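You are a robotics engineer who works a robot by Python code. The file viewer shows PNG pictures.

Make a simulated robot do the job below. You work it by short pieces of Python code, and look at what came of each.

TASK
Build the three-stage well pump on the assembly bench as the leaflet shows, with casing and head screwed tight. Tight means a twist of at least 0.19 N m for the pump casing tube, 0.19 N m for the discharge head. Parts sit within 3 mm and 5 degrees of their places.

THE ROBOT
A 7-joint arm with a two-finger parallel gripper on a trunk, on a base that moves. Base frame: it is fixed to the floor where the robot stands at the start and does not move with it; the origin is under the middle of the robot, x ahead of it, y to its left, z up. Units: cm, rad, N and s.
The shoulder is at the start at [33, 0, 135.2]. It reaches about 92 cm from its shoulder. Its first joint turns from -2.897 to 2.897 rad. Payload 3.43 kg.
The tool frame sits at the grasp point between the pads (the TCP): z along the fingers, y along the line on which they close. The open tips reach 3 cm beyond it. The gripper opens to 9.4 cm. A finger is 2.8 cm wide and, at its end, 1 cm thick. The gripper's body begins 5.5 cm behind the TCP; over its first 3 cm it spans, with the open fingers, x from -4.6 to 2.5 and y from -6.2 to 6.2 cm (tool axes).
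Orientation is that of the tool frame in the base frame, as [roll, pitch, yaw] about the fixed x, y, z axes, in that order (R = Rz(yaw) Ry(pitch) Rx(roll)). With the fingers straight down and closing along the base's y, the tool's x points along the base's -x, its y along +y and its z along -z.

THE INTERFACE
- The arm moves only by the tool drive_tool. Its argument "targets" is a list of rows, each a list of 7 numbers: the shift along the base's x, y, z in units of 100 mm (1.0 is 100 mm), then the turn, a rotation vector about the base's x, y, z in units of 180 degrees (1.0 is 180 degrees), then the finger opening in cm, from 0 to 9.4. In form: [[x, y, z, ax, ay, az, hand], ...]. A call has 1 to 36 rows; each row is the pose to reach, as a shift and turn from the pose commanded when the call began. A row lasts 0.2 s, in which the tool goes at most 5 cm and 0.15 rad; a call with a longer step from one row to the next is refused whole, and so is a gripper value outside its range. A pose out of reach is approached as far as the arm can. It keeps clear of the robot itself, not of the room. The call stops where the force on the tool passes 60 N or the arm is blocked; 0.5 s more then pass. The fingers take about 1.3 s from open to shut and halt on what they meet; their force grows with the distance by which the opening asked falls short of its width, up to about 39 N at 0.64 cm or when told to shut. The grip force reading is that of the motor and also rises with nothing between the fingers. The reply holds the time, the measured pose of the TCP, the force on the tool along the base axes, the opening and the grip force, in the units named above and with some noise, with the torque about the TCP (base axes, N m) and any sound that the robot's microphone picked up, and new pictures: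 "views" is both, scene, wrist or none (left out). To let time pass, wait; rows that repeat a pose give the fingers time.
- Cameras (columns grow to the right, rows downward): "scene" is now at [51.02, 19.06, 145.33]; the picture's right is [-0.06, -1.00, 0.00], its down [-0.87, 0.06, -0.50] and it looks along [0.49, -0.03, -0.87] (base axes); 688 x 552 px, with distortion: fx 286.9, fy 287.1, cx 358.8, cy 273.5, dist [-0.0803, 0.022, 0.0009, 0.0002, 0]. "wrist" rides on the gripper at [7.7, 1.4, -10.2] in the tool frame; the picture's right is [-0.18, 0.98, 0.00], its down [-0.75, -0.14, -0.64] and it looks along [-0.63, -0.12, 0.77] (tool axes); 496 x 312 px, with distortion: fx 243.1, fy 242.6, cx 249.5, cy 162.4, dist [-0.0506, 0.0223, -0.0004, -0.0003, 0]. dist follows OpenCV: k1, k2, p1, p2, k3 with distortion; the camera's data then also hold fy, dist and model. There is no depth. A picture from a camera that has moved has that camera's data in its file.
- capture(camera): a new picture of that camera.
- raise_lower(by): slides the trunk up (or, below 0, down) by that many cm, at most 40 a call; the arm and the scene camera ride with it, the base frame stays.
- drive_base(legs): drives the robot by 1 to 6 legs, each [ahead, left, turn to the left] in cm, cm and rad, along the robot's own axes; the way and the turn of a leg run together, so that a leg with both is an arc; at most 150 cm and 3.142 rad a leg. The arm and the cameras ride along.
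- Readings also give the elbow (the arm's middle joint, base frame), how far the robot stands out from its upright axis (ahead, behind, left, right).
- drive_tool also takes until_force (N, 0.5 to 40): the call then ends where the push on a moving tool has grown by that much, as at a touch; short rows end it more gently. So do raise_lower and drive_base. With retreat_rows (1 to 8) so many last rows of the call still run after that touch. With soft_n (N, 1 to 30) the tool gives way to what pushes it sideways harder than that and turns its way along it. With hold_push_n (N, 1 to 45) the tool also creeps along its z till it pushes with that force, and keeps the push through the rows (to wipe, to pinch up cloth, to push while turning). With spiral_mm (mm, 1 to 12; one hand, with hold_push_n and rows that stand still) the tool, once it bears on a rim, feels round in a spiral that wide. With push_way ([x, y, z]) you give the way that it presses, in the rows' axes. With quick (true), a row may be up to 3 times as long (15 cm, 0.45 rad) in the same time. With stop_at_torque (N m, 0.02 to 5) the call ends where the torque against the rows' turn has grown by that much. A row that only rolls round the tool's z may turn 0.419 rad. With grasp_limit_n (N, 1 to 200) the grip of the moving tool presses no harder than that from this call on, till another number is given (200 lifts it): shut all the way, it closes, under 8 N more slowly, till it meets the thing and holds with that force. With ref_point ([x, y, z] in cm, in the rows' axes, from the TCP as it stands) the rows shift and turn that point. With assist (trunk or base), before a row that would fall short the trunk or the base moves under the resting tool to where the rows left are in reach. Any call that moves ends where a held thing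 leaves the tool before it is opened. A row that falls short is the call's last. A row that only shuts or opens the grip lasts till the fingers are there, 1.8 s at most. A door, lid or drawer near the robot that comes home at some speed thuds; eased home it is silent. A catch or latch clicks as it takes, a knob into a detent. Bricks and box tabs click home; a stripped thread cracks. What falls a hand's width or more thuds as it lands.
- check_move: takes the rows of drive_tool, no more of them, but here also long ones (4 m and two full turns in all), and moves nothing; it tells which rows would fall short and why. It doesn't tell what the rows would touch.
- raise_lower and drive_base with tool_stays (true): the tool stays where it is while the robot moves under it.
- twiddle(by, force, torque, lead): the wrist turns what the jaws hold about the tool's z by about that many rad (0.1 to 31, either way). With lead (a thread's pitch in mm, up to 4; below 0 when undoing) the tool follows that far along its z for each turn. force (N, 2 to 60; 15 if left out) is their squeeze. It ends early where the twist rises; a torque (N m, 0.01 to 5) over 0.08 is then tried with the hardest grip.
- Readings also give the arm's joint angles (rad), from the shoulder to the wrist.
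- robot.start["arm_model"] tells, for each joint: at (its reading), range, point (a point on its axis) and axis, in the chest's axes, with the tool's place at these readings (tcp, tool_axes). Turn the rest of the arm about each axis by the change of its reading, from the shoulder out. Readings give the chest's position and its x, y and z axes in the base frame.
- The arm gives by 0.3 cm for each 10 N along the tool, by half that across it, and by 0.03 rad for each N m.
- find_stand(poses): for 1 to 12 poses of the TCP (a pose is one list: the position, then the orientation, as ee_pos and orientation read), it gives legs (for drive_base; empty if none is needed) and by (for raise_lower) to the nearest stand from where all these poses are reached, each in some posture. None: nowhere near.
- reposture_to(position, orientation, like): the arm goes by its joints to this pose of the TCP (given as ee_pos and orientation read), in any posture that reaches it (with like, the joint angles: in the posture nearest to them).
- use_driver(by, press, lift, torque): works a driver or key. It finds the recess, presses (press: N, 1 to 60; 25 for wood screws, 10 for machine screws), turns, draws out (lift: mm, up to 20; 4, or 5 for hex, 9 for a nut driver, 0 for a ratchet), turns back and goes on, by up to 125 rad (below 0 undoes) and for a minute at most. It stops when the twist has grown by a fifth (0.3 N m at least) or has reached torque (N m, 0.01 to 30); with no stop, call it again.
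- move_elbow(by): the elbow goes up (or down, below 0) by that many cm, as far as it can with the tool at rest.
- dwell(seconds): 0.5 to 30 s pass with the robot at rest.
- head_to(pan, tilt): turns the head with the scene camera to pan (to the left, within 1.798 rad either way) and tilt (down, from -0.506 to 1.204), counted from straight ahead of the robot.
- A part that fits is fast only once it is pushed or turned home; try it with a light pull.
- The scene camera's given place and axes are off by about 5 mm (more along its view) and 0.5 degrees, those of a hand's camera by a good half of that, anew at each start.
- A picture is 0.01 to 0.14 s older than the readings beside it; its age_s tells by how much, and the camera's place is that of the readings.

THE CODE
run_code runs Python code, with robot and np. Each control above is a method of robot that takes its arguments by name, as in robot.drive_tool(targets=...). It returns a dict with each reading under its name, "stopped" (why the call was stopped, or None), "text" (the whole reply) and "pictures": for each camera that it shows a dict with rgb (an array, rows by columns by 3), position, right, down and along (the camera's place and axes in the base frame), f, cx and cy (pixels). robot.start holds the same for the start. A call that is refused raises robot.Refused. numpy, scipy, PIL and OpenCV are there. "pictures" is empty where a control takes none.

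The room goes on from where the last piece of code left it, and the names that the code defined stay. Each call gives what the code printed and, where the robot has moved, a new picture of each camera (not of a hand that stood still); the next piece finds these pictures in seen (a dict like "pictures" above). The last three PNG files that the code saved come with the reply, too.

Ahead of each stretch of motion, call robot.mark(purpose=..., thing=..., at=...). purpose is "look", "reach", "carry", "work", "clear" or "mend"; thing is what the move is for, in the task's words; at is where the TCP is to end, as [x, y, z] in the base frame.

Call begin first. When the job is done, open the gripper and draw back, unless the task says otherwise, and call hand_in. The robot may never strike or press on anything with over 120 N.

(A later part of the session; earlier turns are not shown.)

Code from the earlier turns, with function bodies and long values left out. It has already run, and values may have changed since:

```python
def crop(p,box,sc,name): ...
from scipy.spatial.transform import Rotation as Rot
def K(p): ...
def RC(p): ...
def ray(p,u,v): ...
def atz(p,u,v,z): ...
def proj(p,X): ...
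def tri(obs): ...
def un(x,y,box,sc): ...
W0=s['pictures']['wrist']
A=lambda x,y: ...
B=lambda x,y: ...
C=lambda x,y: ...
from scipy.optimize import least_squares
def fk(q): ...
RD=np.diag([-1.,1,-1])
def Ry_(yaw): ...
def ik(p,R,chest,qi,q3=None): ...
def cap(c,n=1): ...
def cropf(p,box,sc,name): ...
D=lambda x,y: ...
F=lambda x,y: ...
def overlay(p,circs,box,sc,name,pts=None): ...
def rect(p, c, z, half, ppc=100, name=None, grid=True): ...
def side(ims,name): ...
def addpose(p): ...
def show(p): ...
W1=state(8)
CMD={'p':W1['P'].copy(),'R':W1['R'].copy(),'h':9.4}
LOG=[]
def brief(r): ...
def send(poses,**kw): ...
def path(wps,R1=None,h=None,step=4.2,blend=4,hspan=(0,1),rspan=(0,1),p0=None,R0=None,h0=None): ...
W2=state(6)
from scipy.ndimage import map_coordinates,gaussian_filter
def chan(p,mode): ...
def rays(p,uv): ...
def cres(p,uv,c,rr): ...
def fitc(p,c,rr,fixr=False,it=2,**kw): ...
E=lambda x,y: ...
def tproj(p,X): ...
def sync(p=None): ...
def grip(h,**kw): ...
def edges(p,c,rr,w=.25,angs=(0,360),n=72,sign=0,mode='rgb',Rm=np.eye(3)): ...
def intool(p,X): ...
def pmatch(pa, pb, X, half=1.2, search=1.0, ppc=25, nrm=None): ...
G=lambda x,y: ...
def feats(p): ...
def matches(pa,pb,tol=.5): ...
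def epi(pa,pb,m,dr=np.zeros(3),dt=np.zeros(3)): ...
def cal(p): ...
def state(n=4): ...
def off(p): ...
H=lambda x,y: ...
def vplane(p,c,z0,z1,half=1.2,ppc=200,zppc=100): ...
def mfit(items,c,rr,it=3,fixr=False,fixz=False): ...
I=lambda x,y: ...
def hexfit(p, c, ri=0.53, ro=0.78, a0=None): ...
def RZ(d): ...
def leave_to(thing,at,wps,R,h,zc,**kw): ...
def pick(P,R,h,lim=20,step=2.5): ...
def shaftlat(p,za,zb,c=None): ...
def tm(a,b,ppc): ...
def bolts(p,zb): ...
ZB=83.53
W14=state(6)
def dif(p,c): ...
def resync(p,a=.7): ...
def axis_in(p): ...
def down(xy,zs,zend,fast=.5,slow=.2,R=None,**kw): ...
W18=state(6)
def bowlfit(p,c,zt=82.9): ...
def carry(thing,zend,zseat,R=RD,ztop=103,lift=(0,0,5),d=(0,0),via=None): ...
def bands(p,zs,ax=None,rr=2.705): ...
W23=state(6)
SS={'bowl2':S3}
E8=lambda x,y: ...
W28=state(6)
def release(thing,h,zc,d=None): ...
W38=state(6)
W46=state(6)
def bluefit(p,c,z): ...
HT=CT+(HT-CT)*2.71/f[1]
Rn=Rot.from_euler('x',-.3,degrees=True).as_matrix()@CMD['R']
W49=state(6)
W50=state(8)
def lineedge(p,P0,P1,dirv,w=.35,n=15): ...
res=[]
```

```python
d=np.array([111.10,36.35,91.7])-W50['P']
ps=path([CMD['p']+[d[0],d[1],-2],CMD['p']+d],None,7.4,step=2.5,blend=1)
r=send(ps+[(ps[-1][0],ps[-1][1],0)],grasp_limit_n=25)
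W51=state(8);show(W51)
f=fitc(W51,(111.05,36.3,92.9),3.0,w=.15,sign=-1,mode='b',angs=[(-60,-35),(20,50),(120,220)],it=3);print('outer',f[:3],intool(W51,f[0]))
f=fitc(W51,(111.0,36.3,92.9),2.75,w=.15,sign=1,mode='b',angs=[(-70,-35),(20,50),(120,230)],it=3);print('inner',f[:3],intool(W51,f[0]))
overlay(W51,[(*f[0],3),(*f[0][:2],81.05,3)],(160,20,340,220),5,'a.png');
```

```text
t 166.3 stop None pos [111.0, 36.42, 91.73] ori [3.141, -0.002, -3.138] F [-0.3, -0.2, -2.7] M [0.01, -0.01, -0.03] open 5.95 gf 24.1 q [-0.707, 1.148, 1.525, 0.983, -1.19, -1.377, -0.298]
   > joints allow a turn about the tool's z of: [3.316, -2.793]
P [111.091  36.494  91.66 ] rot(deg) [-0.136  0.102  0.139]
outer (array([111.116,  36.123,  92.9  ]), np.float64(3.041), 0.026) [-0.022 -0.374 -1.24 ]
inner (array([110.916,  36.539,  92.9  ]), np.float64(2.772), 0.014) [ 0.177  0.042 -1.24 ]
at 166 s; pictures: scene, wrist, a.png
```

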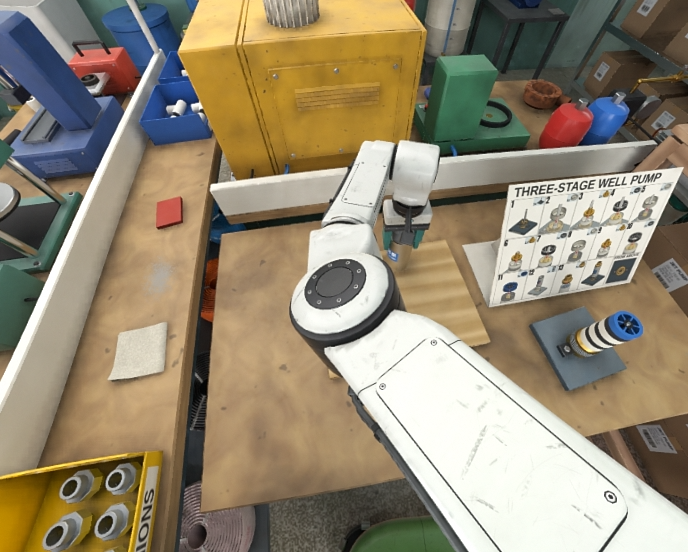

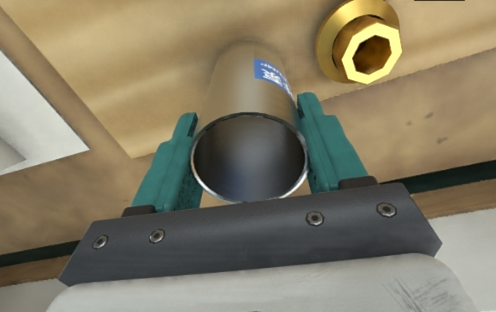

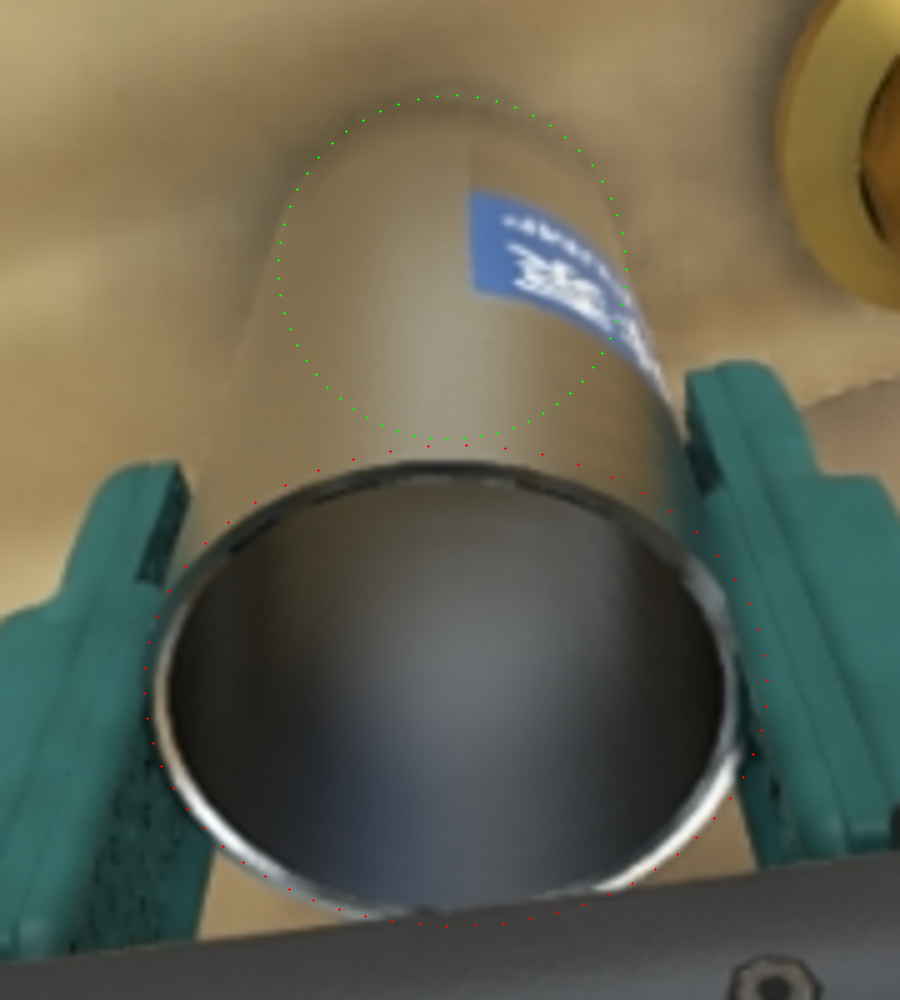

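```python
side([rect(W51,(111.05,36.3),92.9,4,80),rect(W50,(111.05,36.3),92.9,4,80)],'a.png')
J=lambda x,y:un(x,y,(160,20),5)
uv=np.array([J(*x) for x in [(450,461),(330,482),(560,480),(640,523),(235,541),(155,700),(175,787),(250,870),(680,845),(735,765),(620,888),(310,900)]])
for z in (92.9,92.6,92.3):
    o_=least_squares(lambda v:cres(W51,uv,[v[0],v[1],z],v[2]),[111,36.3,3]);f=fitc(W50,(111.05+(92.9-z)*.5,36.3,z),3.0+(92.9-z)*.19,w=.15,sign=-1,mode='b',angs=(-140,160),it=3);print(z,o_.x,np.std(o_.fun),f[:2])
```

```text
92.9 [111.011  36.479   2.911] 0.028825855412354807 (array([111.038,  36.277,  92.9  ]), np.float64(2.994))
92.6 [111.265  36.433   3.008] 0.02978565082009189 (array([111.191,  36.251,  92.6  ]), np.float64(3.051))
92.3 [111.52   36.387   3.105] 0.030745446227827784 (array([111.343,  36.224,  92.3  ]), np.float64(3.108))
at 166 s; pictures: a.png
```

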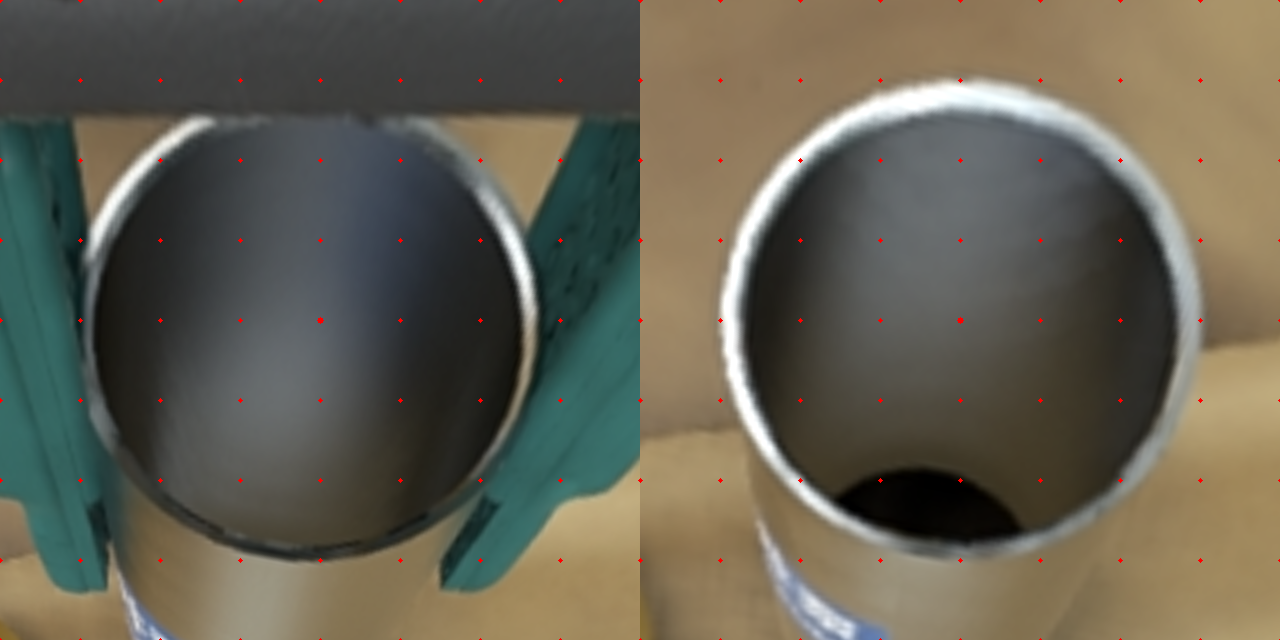

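```python
resync(W51,.6)
HT=np.array([0,-.07,10.6])
r=carry("pump casing tube",108.0,96.8,ztop=110.5,lift=(0,0,5),via=[[97,26,105]])
W52=state(8);show(W52);print(bolts(W52,ZB),W52['P']+W52['R']@HT)
c=W52['P']+W52['R']@HT
a=overlay(W52,[],(195,0,305,130),6,None);b=overlay(W52,[(*c,3),(*axis_in(W52),96.2,2.7)],(195,0,305,130),6,None);side([a,b],'a.png')
```

```text
t 169.9 stop None pos [85.9, -3.18, 108.07] ori [3.141, 0.0, -3.137] F [-0.5, 0.9, -3.7] M [0.03, -0.03, 0.0] open 5.95 gf 23.7 q [-0.105, 1.292, 1.477, 1.726, -1.307, -1.703, -1.587]
   > joints allow a turn about the tool's z of: [4.538, -1.396]
P [ 86.015  -3.133 108.048] rot(deg) [ 0.025 -0.063  0.317]
[(array([85.677, -3.274]), 0.98), (array([85.674, -3.227]), 0.9)] [86.027 -3.198 97.448]
at 170 s; pictures: scene, wrist, a.png
```

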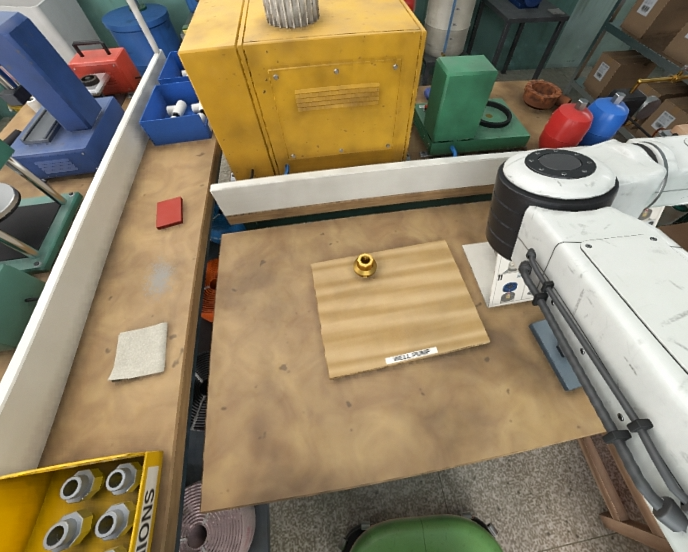

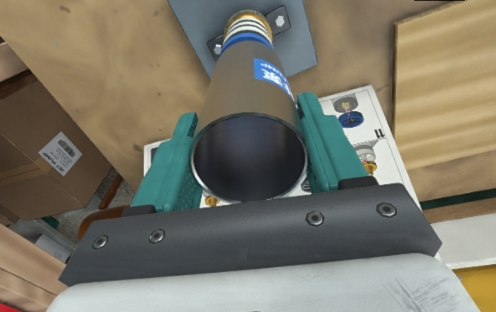

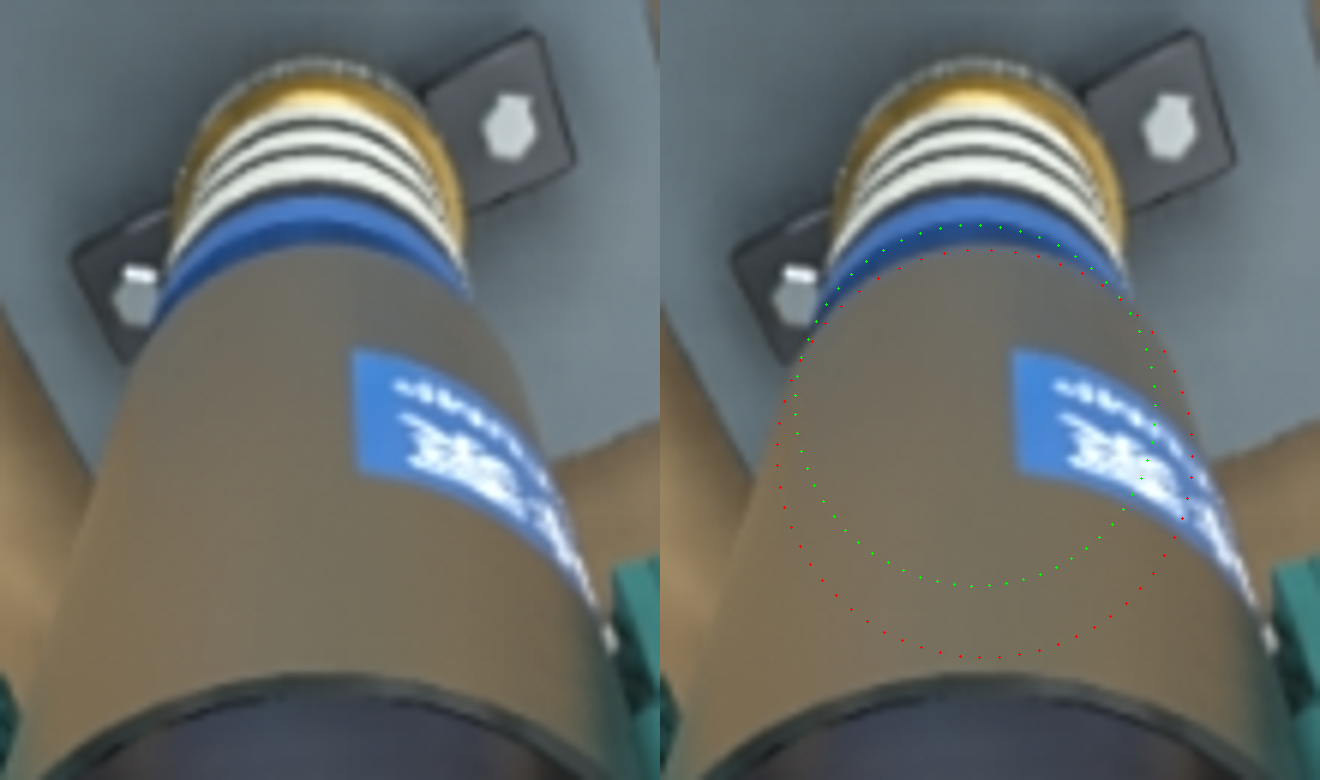

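```python
def tubebot(p,zt=10.6,angs=(100,245)):
    c=p['P']+p['R']@np.array([.05,-.1,zt])
    f=fitc(p,c,3.0,w=.2,sign=0,mode='rgb',angs=angs,it=3,n=180);print('tube',f[:3],intool(p,f[0]));return f
f=tubebot(W52)
g=fitc(W52,(85.67,-3.3,96.2),2.7,w=.15,sign=1,mode='b',angs=(125,215),it=3,n=180);print(g[:3])
o_=least_squares(lambda v:cres(W52,g[3],[v[0],v[1],96.2],2.7),[85.6,-3.3],loss='soft_l1',f_scale=.02);print('blue top',o_.x)
bands(W52,[(88,1),(89.2,-1),(90.8,1),(92,-1),(93.6,1),(94.8,-1)])
overlay(W52,[],(195,0,305,130),7,'a.png',np.r_[f[3],g[3]]);
```

```text
tube (array([85.94 , -3.197, 97.448]), np.float64(2.991), 0.006) [ 0.086 -0.069 10.6  ]
(array([85.462, -3.258, 96.2  ]), np.float64(2.551), 0.005)
blue top [85.62  -3.291]
88 fixed x [85.677 -3.281 87.817] 0.0068 free [85.619 -3.269 88.212]
89.2 fixed x [85.677 -3.284 89.091] 0.007 free [85.662 -3.281 89.191]
90.8 fixed x [85.677 -3.295 90.381] 0.009 free [85.582 -3.276 90.965]
92 fixed x [85.677 -3.297 91.497] 0.0097 free [85.756 -3.311 91.037]
93.6 fixed x [85.677 -3.293 93.146] 0.0059 free [85.677 -3.292 93.151]
94.8 fixed x [85.677 -3.291 94.448] 0.0134 free [85.884 -3.331 93.363]
at 170 s; pictures: a.png
```

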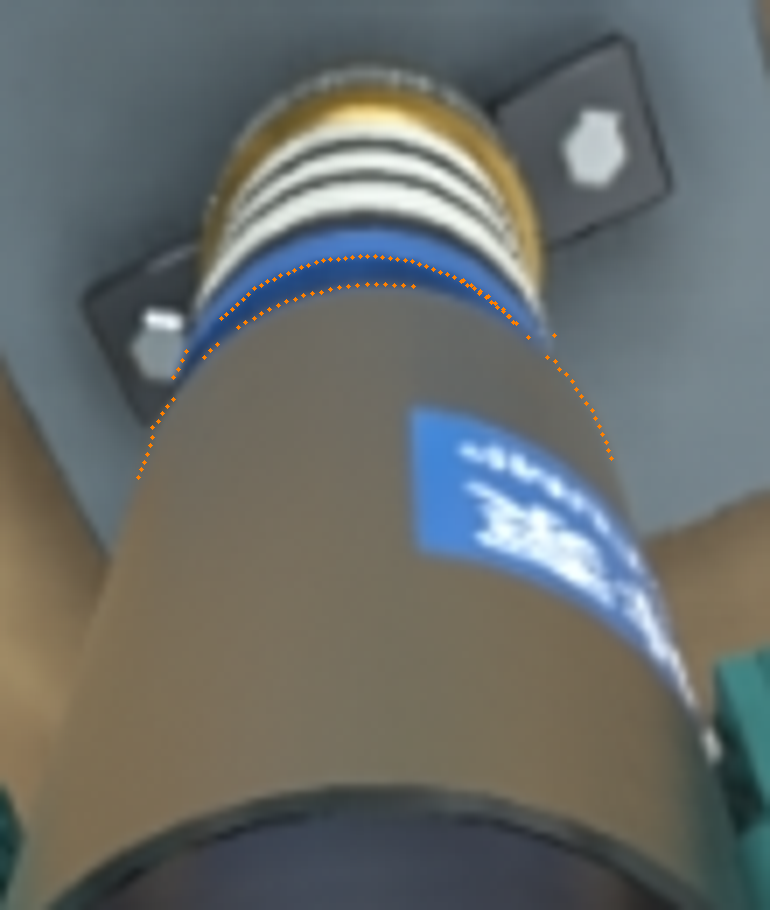

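```python
xy=CMD['p'][:2]+[-.33,-.09];z0=CMD['p'][2]
zs=list(z0-np.arange(1,9)*.25)+list(np.arange(z0-2.5,97.4,-.5));zs+=list(np.arange(zs[-1]-.2,95.7,-.2));print(len(zs))
r=send([(np.r_[xy,z],CMD['R'],0) for z in zs],until_force=5)
W53=state(8);show(W53);print(bolts(W53,ZB),W53['P']+W53['R']@[.08,-.07,10.6])
crop(W53,(195,0,305,130),7,'a.png')
```

```text
33
t 176.8 stop stopped in row 32: the force on the tool changed by as much as was asked; the commanded pose now lies on the row's line, as far along as the tool got pos [85.62, -3.31, 96.57] ori [3.139, 0.002, -3.137] F [3.0, 1.1, -4.3] M [0.02, 0.0, -0.02] open 5.95 gf 23.4 q [-0.115, 1.145, 1.628, 1.632, -1.141, -1.545, -1.531]
   > joints allow a turn about the tool's z of: [4.538, -1.745]
   > stopped in row 32: the force on the tool changed by as much as was asked; the commanded pose now lies on the row's line, as far along as the tool got
P [85.589 -3.253 96.526] rot(deg) [0.098 0.011 0.219]
[(array([85.613, -3.314]), 0.99), (array([85.574, -3.308]), 0.87)] [85.507 -3.305 85.926]
at 177 s; pictures: scene, wrist, a.png
```

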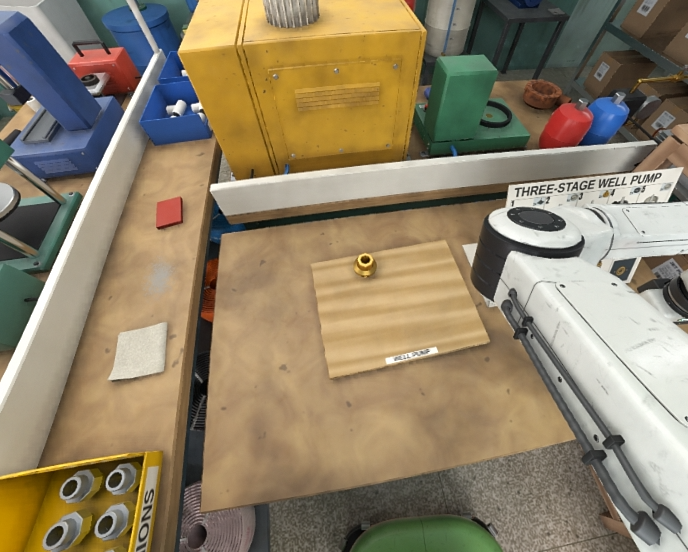

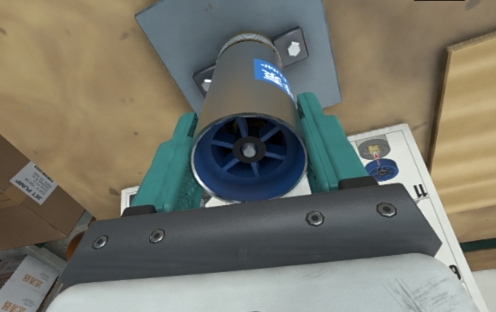

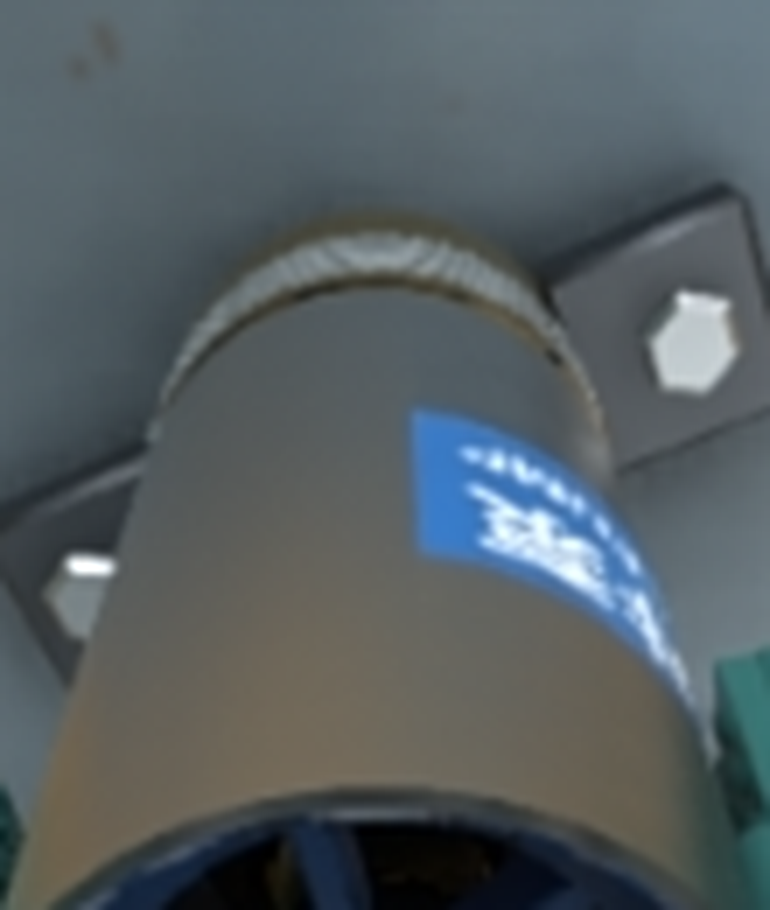

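```python
def roll(total,rate=.3,h=0,shift=(0,0,0),pre=1,post=None,**kw):
    n=1
    while True:
        w=np.minimum(1,np.minimum(np.arange(1,n+1)/2.,np.arange(n,0,-1)/2.));a=np.cumsum(w)/w.sum()*total
        if abs(np.diff(np.r_[0,a])).max()<=rate: break
        n+=1
    ax=CMD['R'][:,2];sh=list(np.array(shift,float)/10)
    rows=[sh+[0,0,0,h]]*pre+[sh+list(ax*t/np.pi)+[h] for t in a]
    if post is not None: rows.append(rows[-1][:6]+[post])
    r=robot.drive_tool(targets=[[float(v) for v in x] for x in rows],**kw);brief(r)
    z=state(1);CMD['p']=z['P'];CMD['R']=z['R'];CMD['h']=rows[-1][6];return r
robot.mark(purpose="work",thing="pump casing tube",at=[85.67,-3.25,96.0])
r=roll(4.3,.28,shift=(.07,.02,0),hold_push_n=4,stop_at_torque=.15,grasp_limit_n=10)
W54=state(6);show(W54)
```

```text
t 180.9 stop None pos [85.56, -3.4, 96.45] ori [-3.142, 0.004, -1.154] F [2.0, 3.7, 0.3] M [-0.02, 0.04, 0.06] open 5.94 gf 13.0 q [-0.054, 1.375, 1.866, 1.611, -1.358, -1.295, 2.688]
   > joints allow a turn about the tool's z of: [0.349, -6.109]
P [85.535 -3.378 96.428] rot(deg) [ -0.047  -0.345 113.955]
at 181 s; pictures: scene, wrist
```

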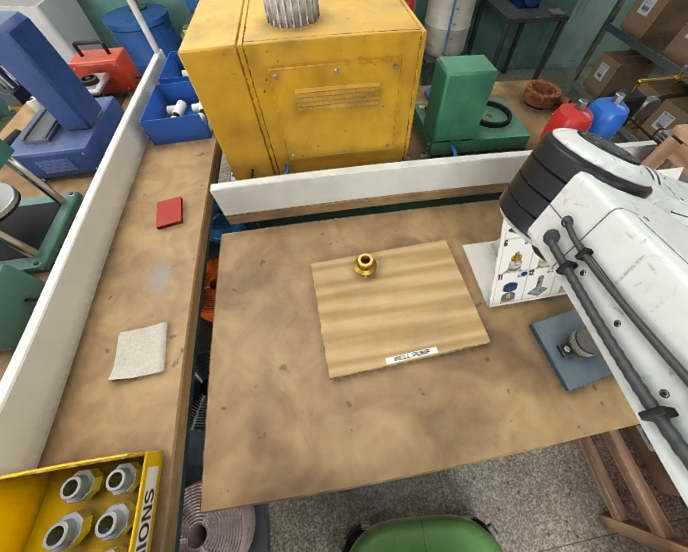

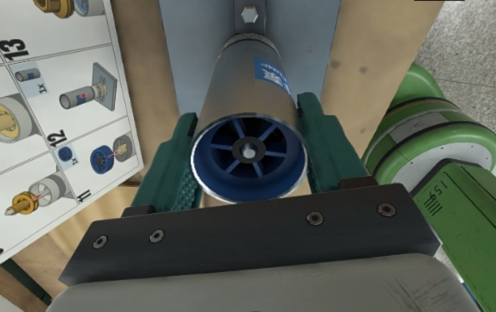

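```python
def rewind(total,hopen,shift=(0,0,0),close=True,**kw):
    n=1
    while True:
        w=np.minimum(1,np.minimum(np.arange(1,n+1)/2.,np.arange(n,0,-1)/2.));a=np.cumsum(w)/w.sum()*total
        if abs(np.diff(np.r_[0,a])).max()<=.4: break
        n+=1
    ax=CMD['R'][:,2];sh=list(np.array(shift,float)/10)
    rows=[sh+[0,0,0,hopen]]+[sh+list(-ax*t/np.pi)+[hopen] for t in a]
    if close: rows.append(rows[-1][:6]+[0])
    r=robot.drive_tool(targets=[[float(v) for v in x] for x in rows],**kw);brief(r)
    z=state(1);CMD['p']=z['P'];CMD['R']=z['R'];CMD['h']=rows[-1][6];return r
r=rewind(5.5,7.0,(.05,.09,.05),grasp_limit_n=10)
W55=state(6);show(W55);print(bolts(W55,ZB),bolts(W54,ZB))
side([overlay(p,[],(180,15,320,210),3.5,None) for p in (W53,W54,W55)],'a.png')
```

```text
t 185.8 stop None pos [85.56, -3.43, 96.42] ori [3.138, 0.008, -1.936] F [2.7, -0.9, 1.7] M [-0.02, 0.0, -0.07] open 6.05 gf 11.1 q [-0.112, 0.848, 1.316, 1.658, -0.845, -1.827, -2.553]
   > joints allow a turn about the tool's z of: [5.76, -0.524]
P [85.513 -3.338 96.449] rot(deg) [ 0.281 -0.412 69.157]
[(array([86.342, -3.96 ]), 0.15), (array([85.609, -3.359]), 0.92)] [(array([85.569, -3.712]), 0.35), (array([85.698, -3.398]), 0.85)]
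at 186 s; pictures: scene, wrist, a.png
```

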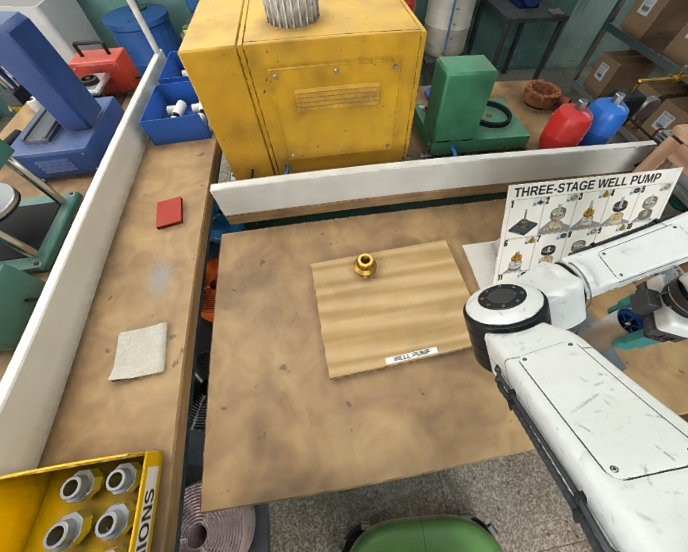

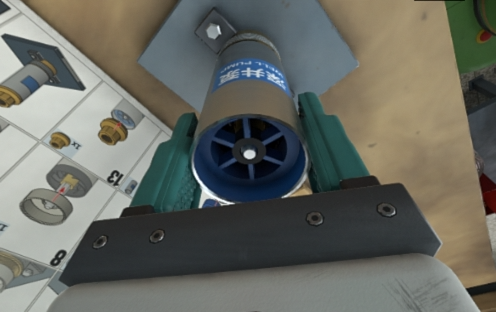

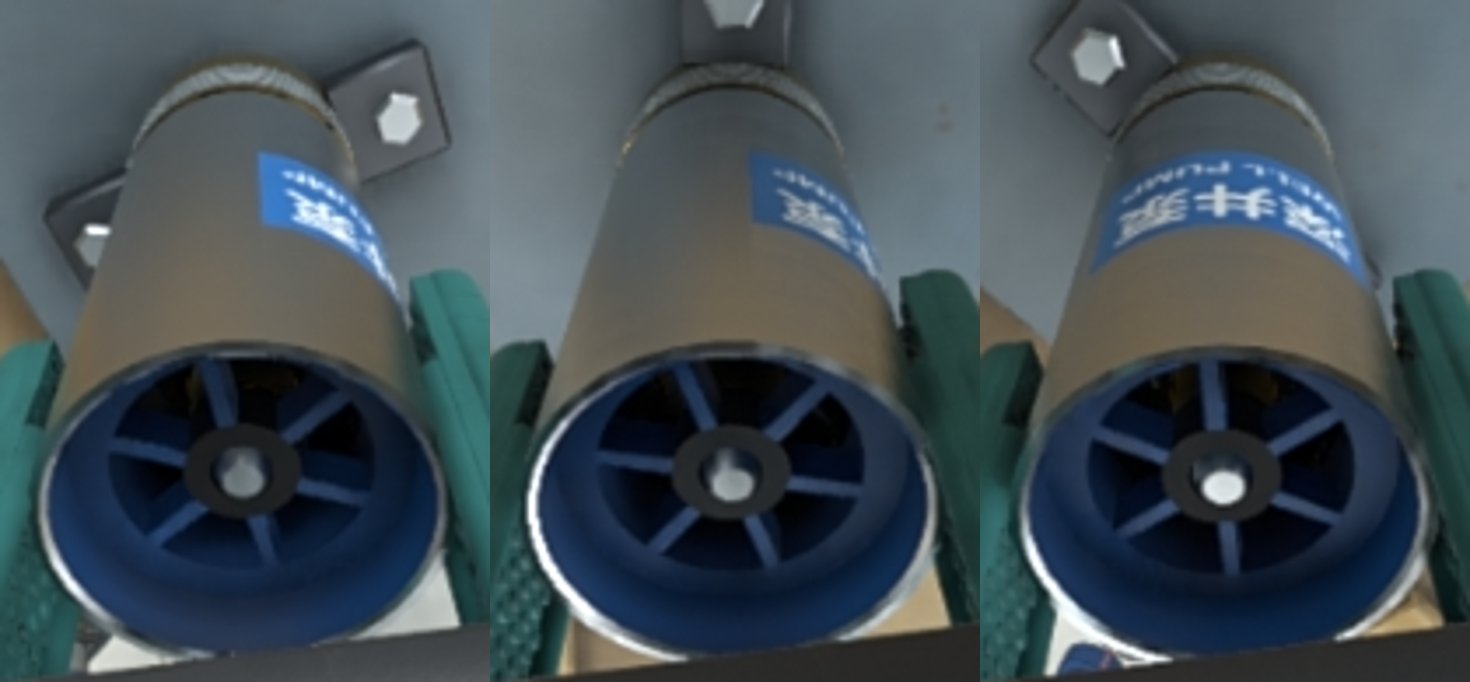

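```python
r=roll(5.4,.28,shift=(.07,.03,0),hold_push_n=4,stop_at_torque=.22,grasp_limit_n=10)
W56=state(6);show(W56)
side([overlay(p,[],(180,15,320,210),3.5,None) for p in (W54,W55,W56)],'a.png')
```

```text
t 190.8 stop None pos [85.65, -3.25, 96.16] ori [-3.139, 0.006, -1.06] F [1.3, -2.3, 3.3] M [-0.3, 0.21, 0.06] open 6.05 gf 10.7 q [-0.07, 1.319, 1.815, 1.607, -1.304, -1.351, 2.609]
   > joints allow a turn about the tool's z of: [0.349, -5.934]
P [85.589 -3.397 96.02 ] rot(deg) [ -0.229  -0.256 119.26 ]
at 191 s; pictures: scene, wrist, a.png
```

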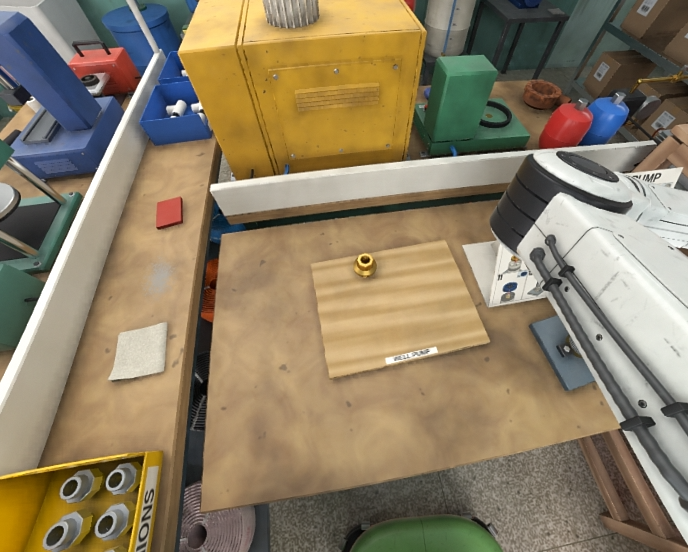

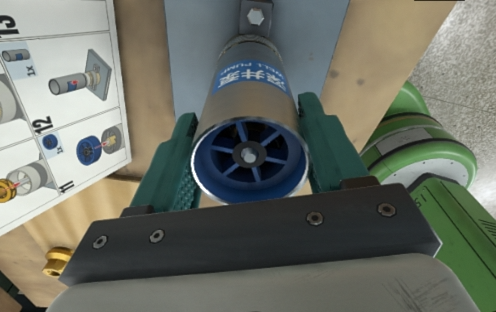

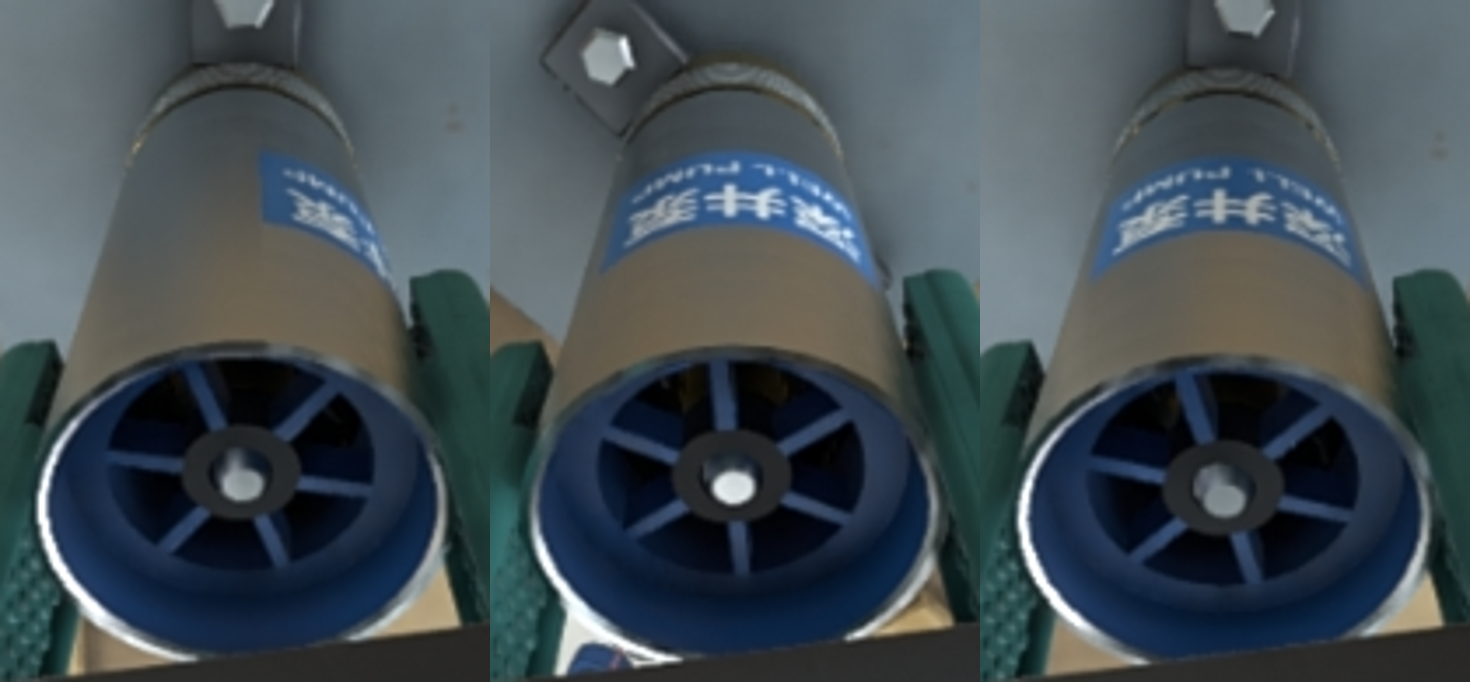

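```python
def angs(total,rate):
    n=1
    while True:
        w=np.minimum(1,np.minimum(np.arange(1,n+1)/2.,np.arange(n,0,-1)/2.));a=np.cumsum(w)/w.sum()*total
        if abs(np.diff(np.r_[0,a])).max()<=rate: return a
        n+=1
def level(gain=.8):
    Rm=Rot.from_matrix([state(1)['R'],Rot.from_euler('xyz',LOG[-1]['orientation']).as_matrix()]).mean().as_matrix()
    return Rot.from_rotvec(gain*np.cross(Rm[:,2],[0,0,-1.]))
def rewind(total,hopen,shift=(0,0,0),close=True,**kw):
    L=level();sh=list(np.array(shift,float)/10)
    rows=[sh+list((Rot.from_euler('z',t)*L).as_rotvec()/np.pi)+[hopen] for t in np.r_[0,angs(total,.39)]]
    rows=[[0]*6+[hopen]]+rows
    if close: rows.append(rows[-1][:6]+[0])
    r=robot.drive_tool(targets=[[float(v) for v in x] for x in rows],**kw);brief(r)
    z=state(1);CMD['p']=z['P'];CMD['R']=z['R'];CMD['h']=rows[-1][6];return r
r=rewind(5.4,7.0,(0.02,0.02,.35),grasp_limit_n=12)
W57=state(6);show(W57)
r=roll(5.4,.28,pre=1,hold_push_n=2.5,stop_at_torque=.2,grasp_limit_n=12)
W58=state(6);show(W58)
side([overlay(p,[],(180,15,320,210),3.5,None) for p in (W56,W57,W58)],'a.png')
```

```text
t 197.4 stop None pos [85.6, -3.17, 96.3] ori [3.14, 0.001, -1.942] F [-1.0, 0.4, -0.1] M [-0.01, -0.07, -0.03] open 6.02 gf 11.8 q [-0.12, 0.846, 1.319, 1.662, -0.846, -1.822, -2.543]
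   > joints allow a turn about the tool's z of: [5.76, -0.698]
P [85.645 -3.179 96.293] rot(deg) [ 0.087 -0.111 68.741]
t 202.2 stop None pos [85.53, -3.12, 96.22] ori [-3.137, 0.002, -1.062] F [-4.3, 0.0, 2.1] M [0.01, -0.03, 0.03] open 6.07 gf 10.8 q [-0.073, 1.321, 1.815, 1.614, -1.304, -1.349, 2.608]
   > joints allow a turn about the tool's z of: [0.349, -5.934]
P [85.562 -3.451 96.166] rot(deg) [ -0.08   -0.181 119.258]
at 202 s; pictures: scene, wrist, a.png
```

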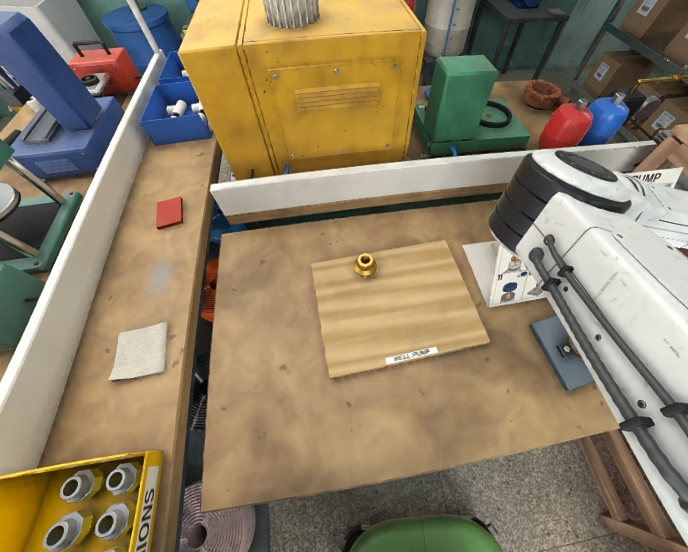

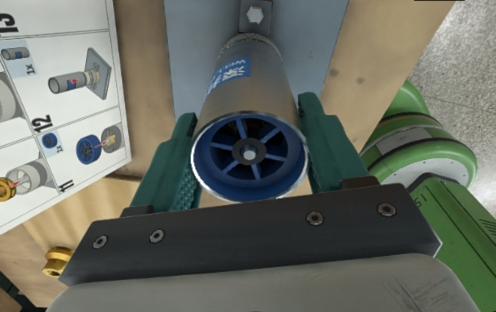

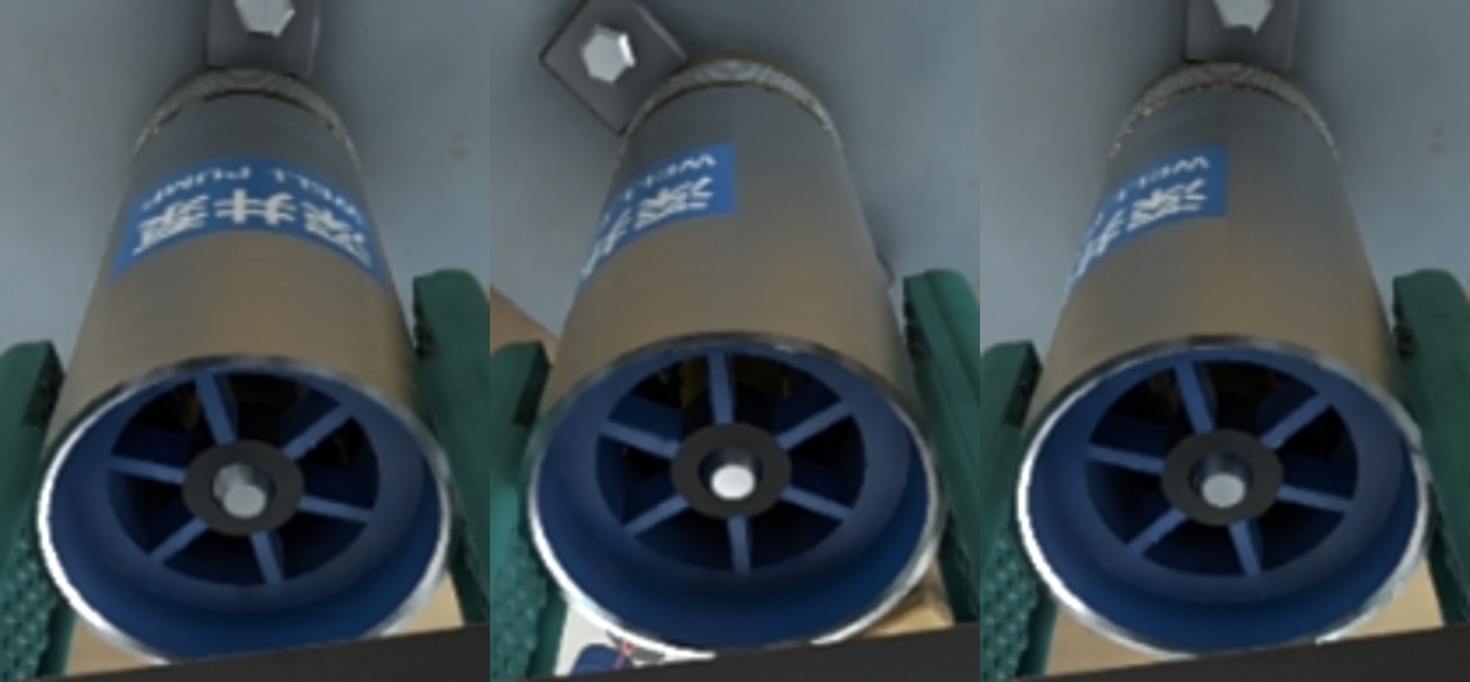

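```python
r=rewind(5.4,7.0,(-0.03,-0.02,.05),grasp_limit_n=12)
W59=state(6);show(W59)
r=roll(5.4,.2,pre=1,hold_push_n=2.5,stop_at_torque=.2,grasp_limit_n=12)
W60=state(6);show(W60)
side([overlay(p,[],(180,15,320,210),3.5,None) for p in (W58,W59,W60)],'a.png')
```

```text
t 208.8 stop None pos [85.57, -3.16, 96.25] ori [-3.14, -0.002, -1.938] F [2.8, -0.3, 1.5] M [0.0, 0.02, 0.0] open 6.0 gf 11.3 q [-0.12, 0.838, 1.312, 1.665, -0.838, -1.824, -2.543]
   > joints allow a turn about the tool's z of: [5.76, -0.698]
P [85.605 -3.32  96.213] rot(deg) [-0.008  0.124 69.086]
t 213.7 stop stopped in row 22: the torque grew by the amount asked; the commanded pose is now the measured one pos [85.53, -3.23, 96.08] ori [-3.139, 0.0, 0.659] F [-0.8, -0.6, 0.9] M [-0.07, -0.13, -0.13] open 5.95 gf 10.0 q [-0.103, 1.208, 1.702, 1.618, -1.203, -1.466, 0.934]
   > joints allow a turn about the tool's z of: [2.094, -4.363]
   > stopped in row 22: the torque grew by the amount asked; the commanded pose is now the measured one
P [85.545 -3.359 96.077] rot(deg) [  -0.104   -0.255 -142.375]
at 214 s; pictures: scene, wrist, a.png
```

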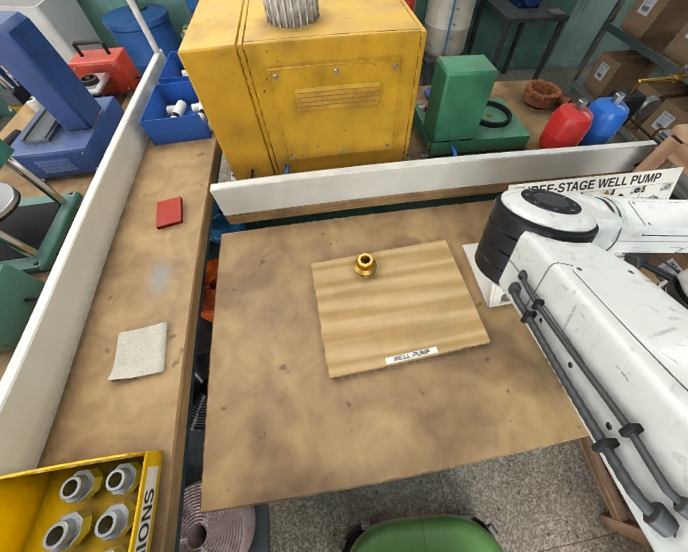

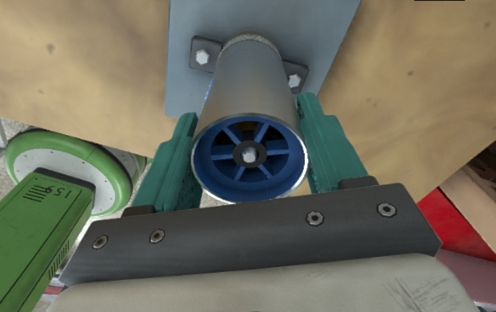

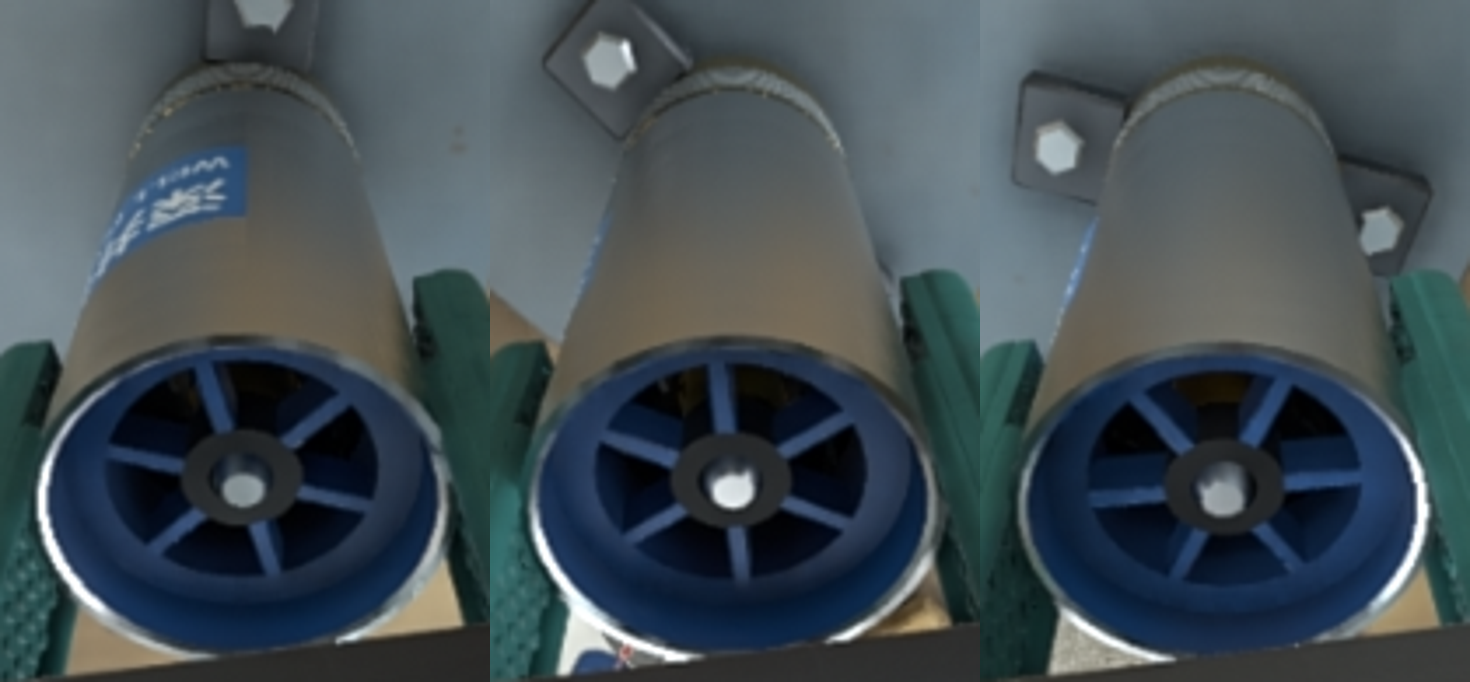

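```python
def snug(target=.3,step=.02,nmax=10,lim=16):
    for i in range(nmax):
        ax=CMD['R'][:,2]
        r=robot.drive_tool(targets=[[0,0,0]+[float(v) for v in ax*step*k/2/np.pi]+[0] for k in (1,2)],grasp_limit_n=lim);LOG.append(r)
        print(i,r['time_s'],r['orientation'],r['moment'],r['wrist_force'],r['gripper_force'],r['stopped'],[l for l in r['text'].split('\n') if 'sound' in l or 'crack' in l or 'click' in l])
        if r['moment'][2]>=target: break
    sync();return r
r=snug(.3,.02,6)
W61=state(6);show(W61)
side([overlay(p,[],(180,15,320,210),3.5,None) for p in (W59,W60,W61)],'a.png')
```

```text
0 214.4 [-3.139, 0.0, 0.657] [0.02, -0.08, 0.25] [-1.0, 0.0, 0.6] 15.4 None []
1 215.1 [-3.139, 0.002, 0.636] [0.0, -0.02, 0.28] [2.0, -0.6, 0.9] 15.3 None []
2 215.8 [-3.141, 0.003, 0.619] [-0.03, 0.01, 0.29] [3.2, -0.7, 0.2] 14.8 None []
3 216.5 [-3.139, 0.002, 0.598] [-0.06, -0.01, 0.3] [3.1, -0.3, 1.2] 15.0 None []
P [85.73  -3.312 96.115] rot(deg) [  -0.126   -0.086 -145.648]
at 217 s; pictures: scene, wrist, a.png
```

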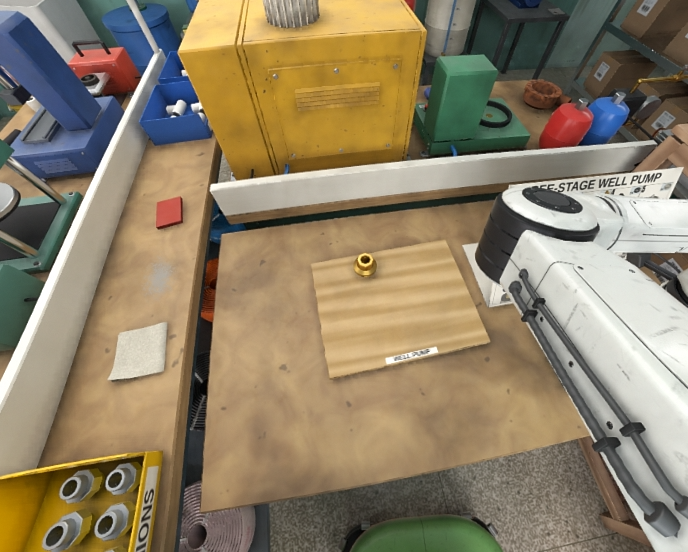

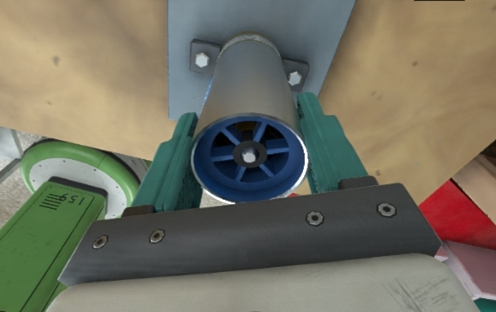

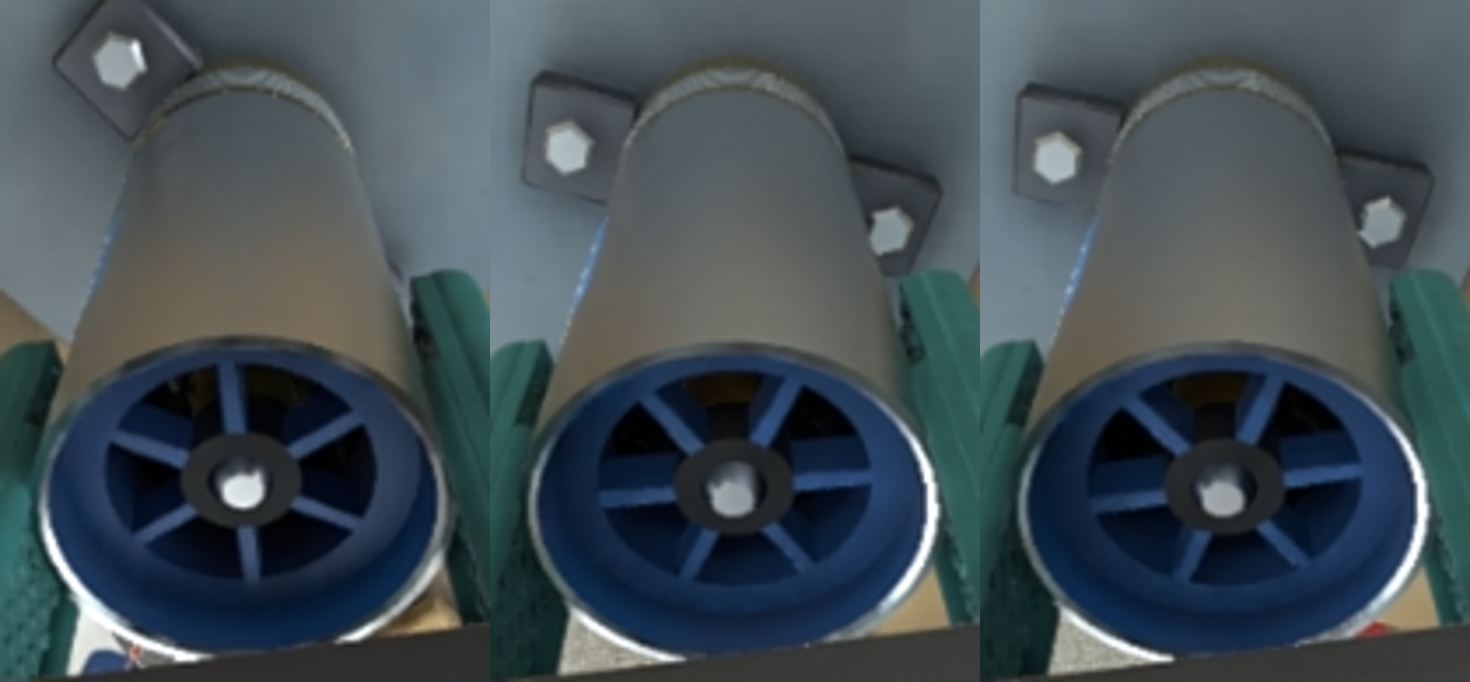

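```python
side([rect(p,(109.5,45.1),85.2,3.5,75) for p in (W50,W51)],'a.png')
print(tri([(W50,341,36),(W51,373,54),(W23,482,221),(W1,*F(86,577))]))
side([overlay(W23,[],(420,165,496,245),7,None),overlay(W2,[],(435,40,496,135),6,None),overlay(W51,[],(305,0,410,95),5,None)],'b.png')
def polyfit(p,c,n=8,ri=1.8,w=.35):
    uv=edges(p,c,ri*1.04,w=w,sign=-1,mode='g',n=144);d=rays(p,uv);X=(p['position']+d*((c[2]-p['position'][2])/d[:,2:3]))[:,:2];best=None
    for a in np.linspace(0,2*np.pi/n,4,endpoint=False):
        f=lambda v:np.max([(X-v[:2])@[np.cos(v[2]+i*2*np.pi/n),np.sin(v[2]+i*2*np.pi/n)] for i in range(n)],0)-v[3]
        o=least_squares(f,[c[0],c[1],a,ri],loss='cauchy',f_scale=.03)
        if best is None or o.cost<best.cost: best=o
    v=best.x;return np.r_[v[:2],c[2]],round(np.degrees(v[2])%(360/n),1),round(v[3],3),round(np.median(abs(best.fun)),3)
for z in (85,85.3):
    for p in (W50,W51): print(polyfit(p,(109.5,45.1,z)))
```

```text
(array([109.406,  45.016,  85.189]), [0.21, 0.07, 0.11, 0.1])
(array([109.545,  44.879,  85.   ]), np.float64(20.0), np.float64(1.843), np.float64(0.007))
(array([109.521,  45.064,  85.   ]), np.float64(20.1), np.float64(1.849), np.float64(0.007))
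(array([109.462,  44.787,  85.3  ]), np.float64(20.1), np.float64(1.82), np.float64(0.007))
(array([109.412,  44.937,  85.3  ]), np.float64(20.1), np.float64(1.816), np.float64(0.006))
at 217 s; pictures: a.png, b.png
```

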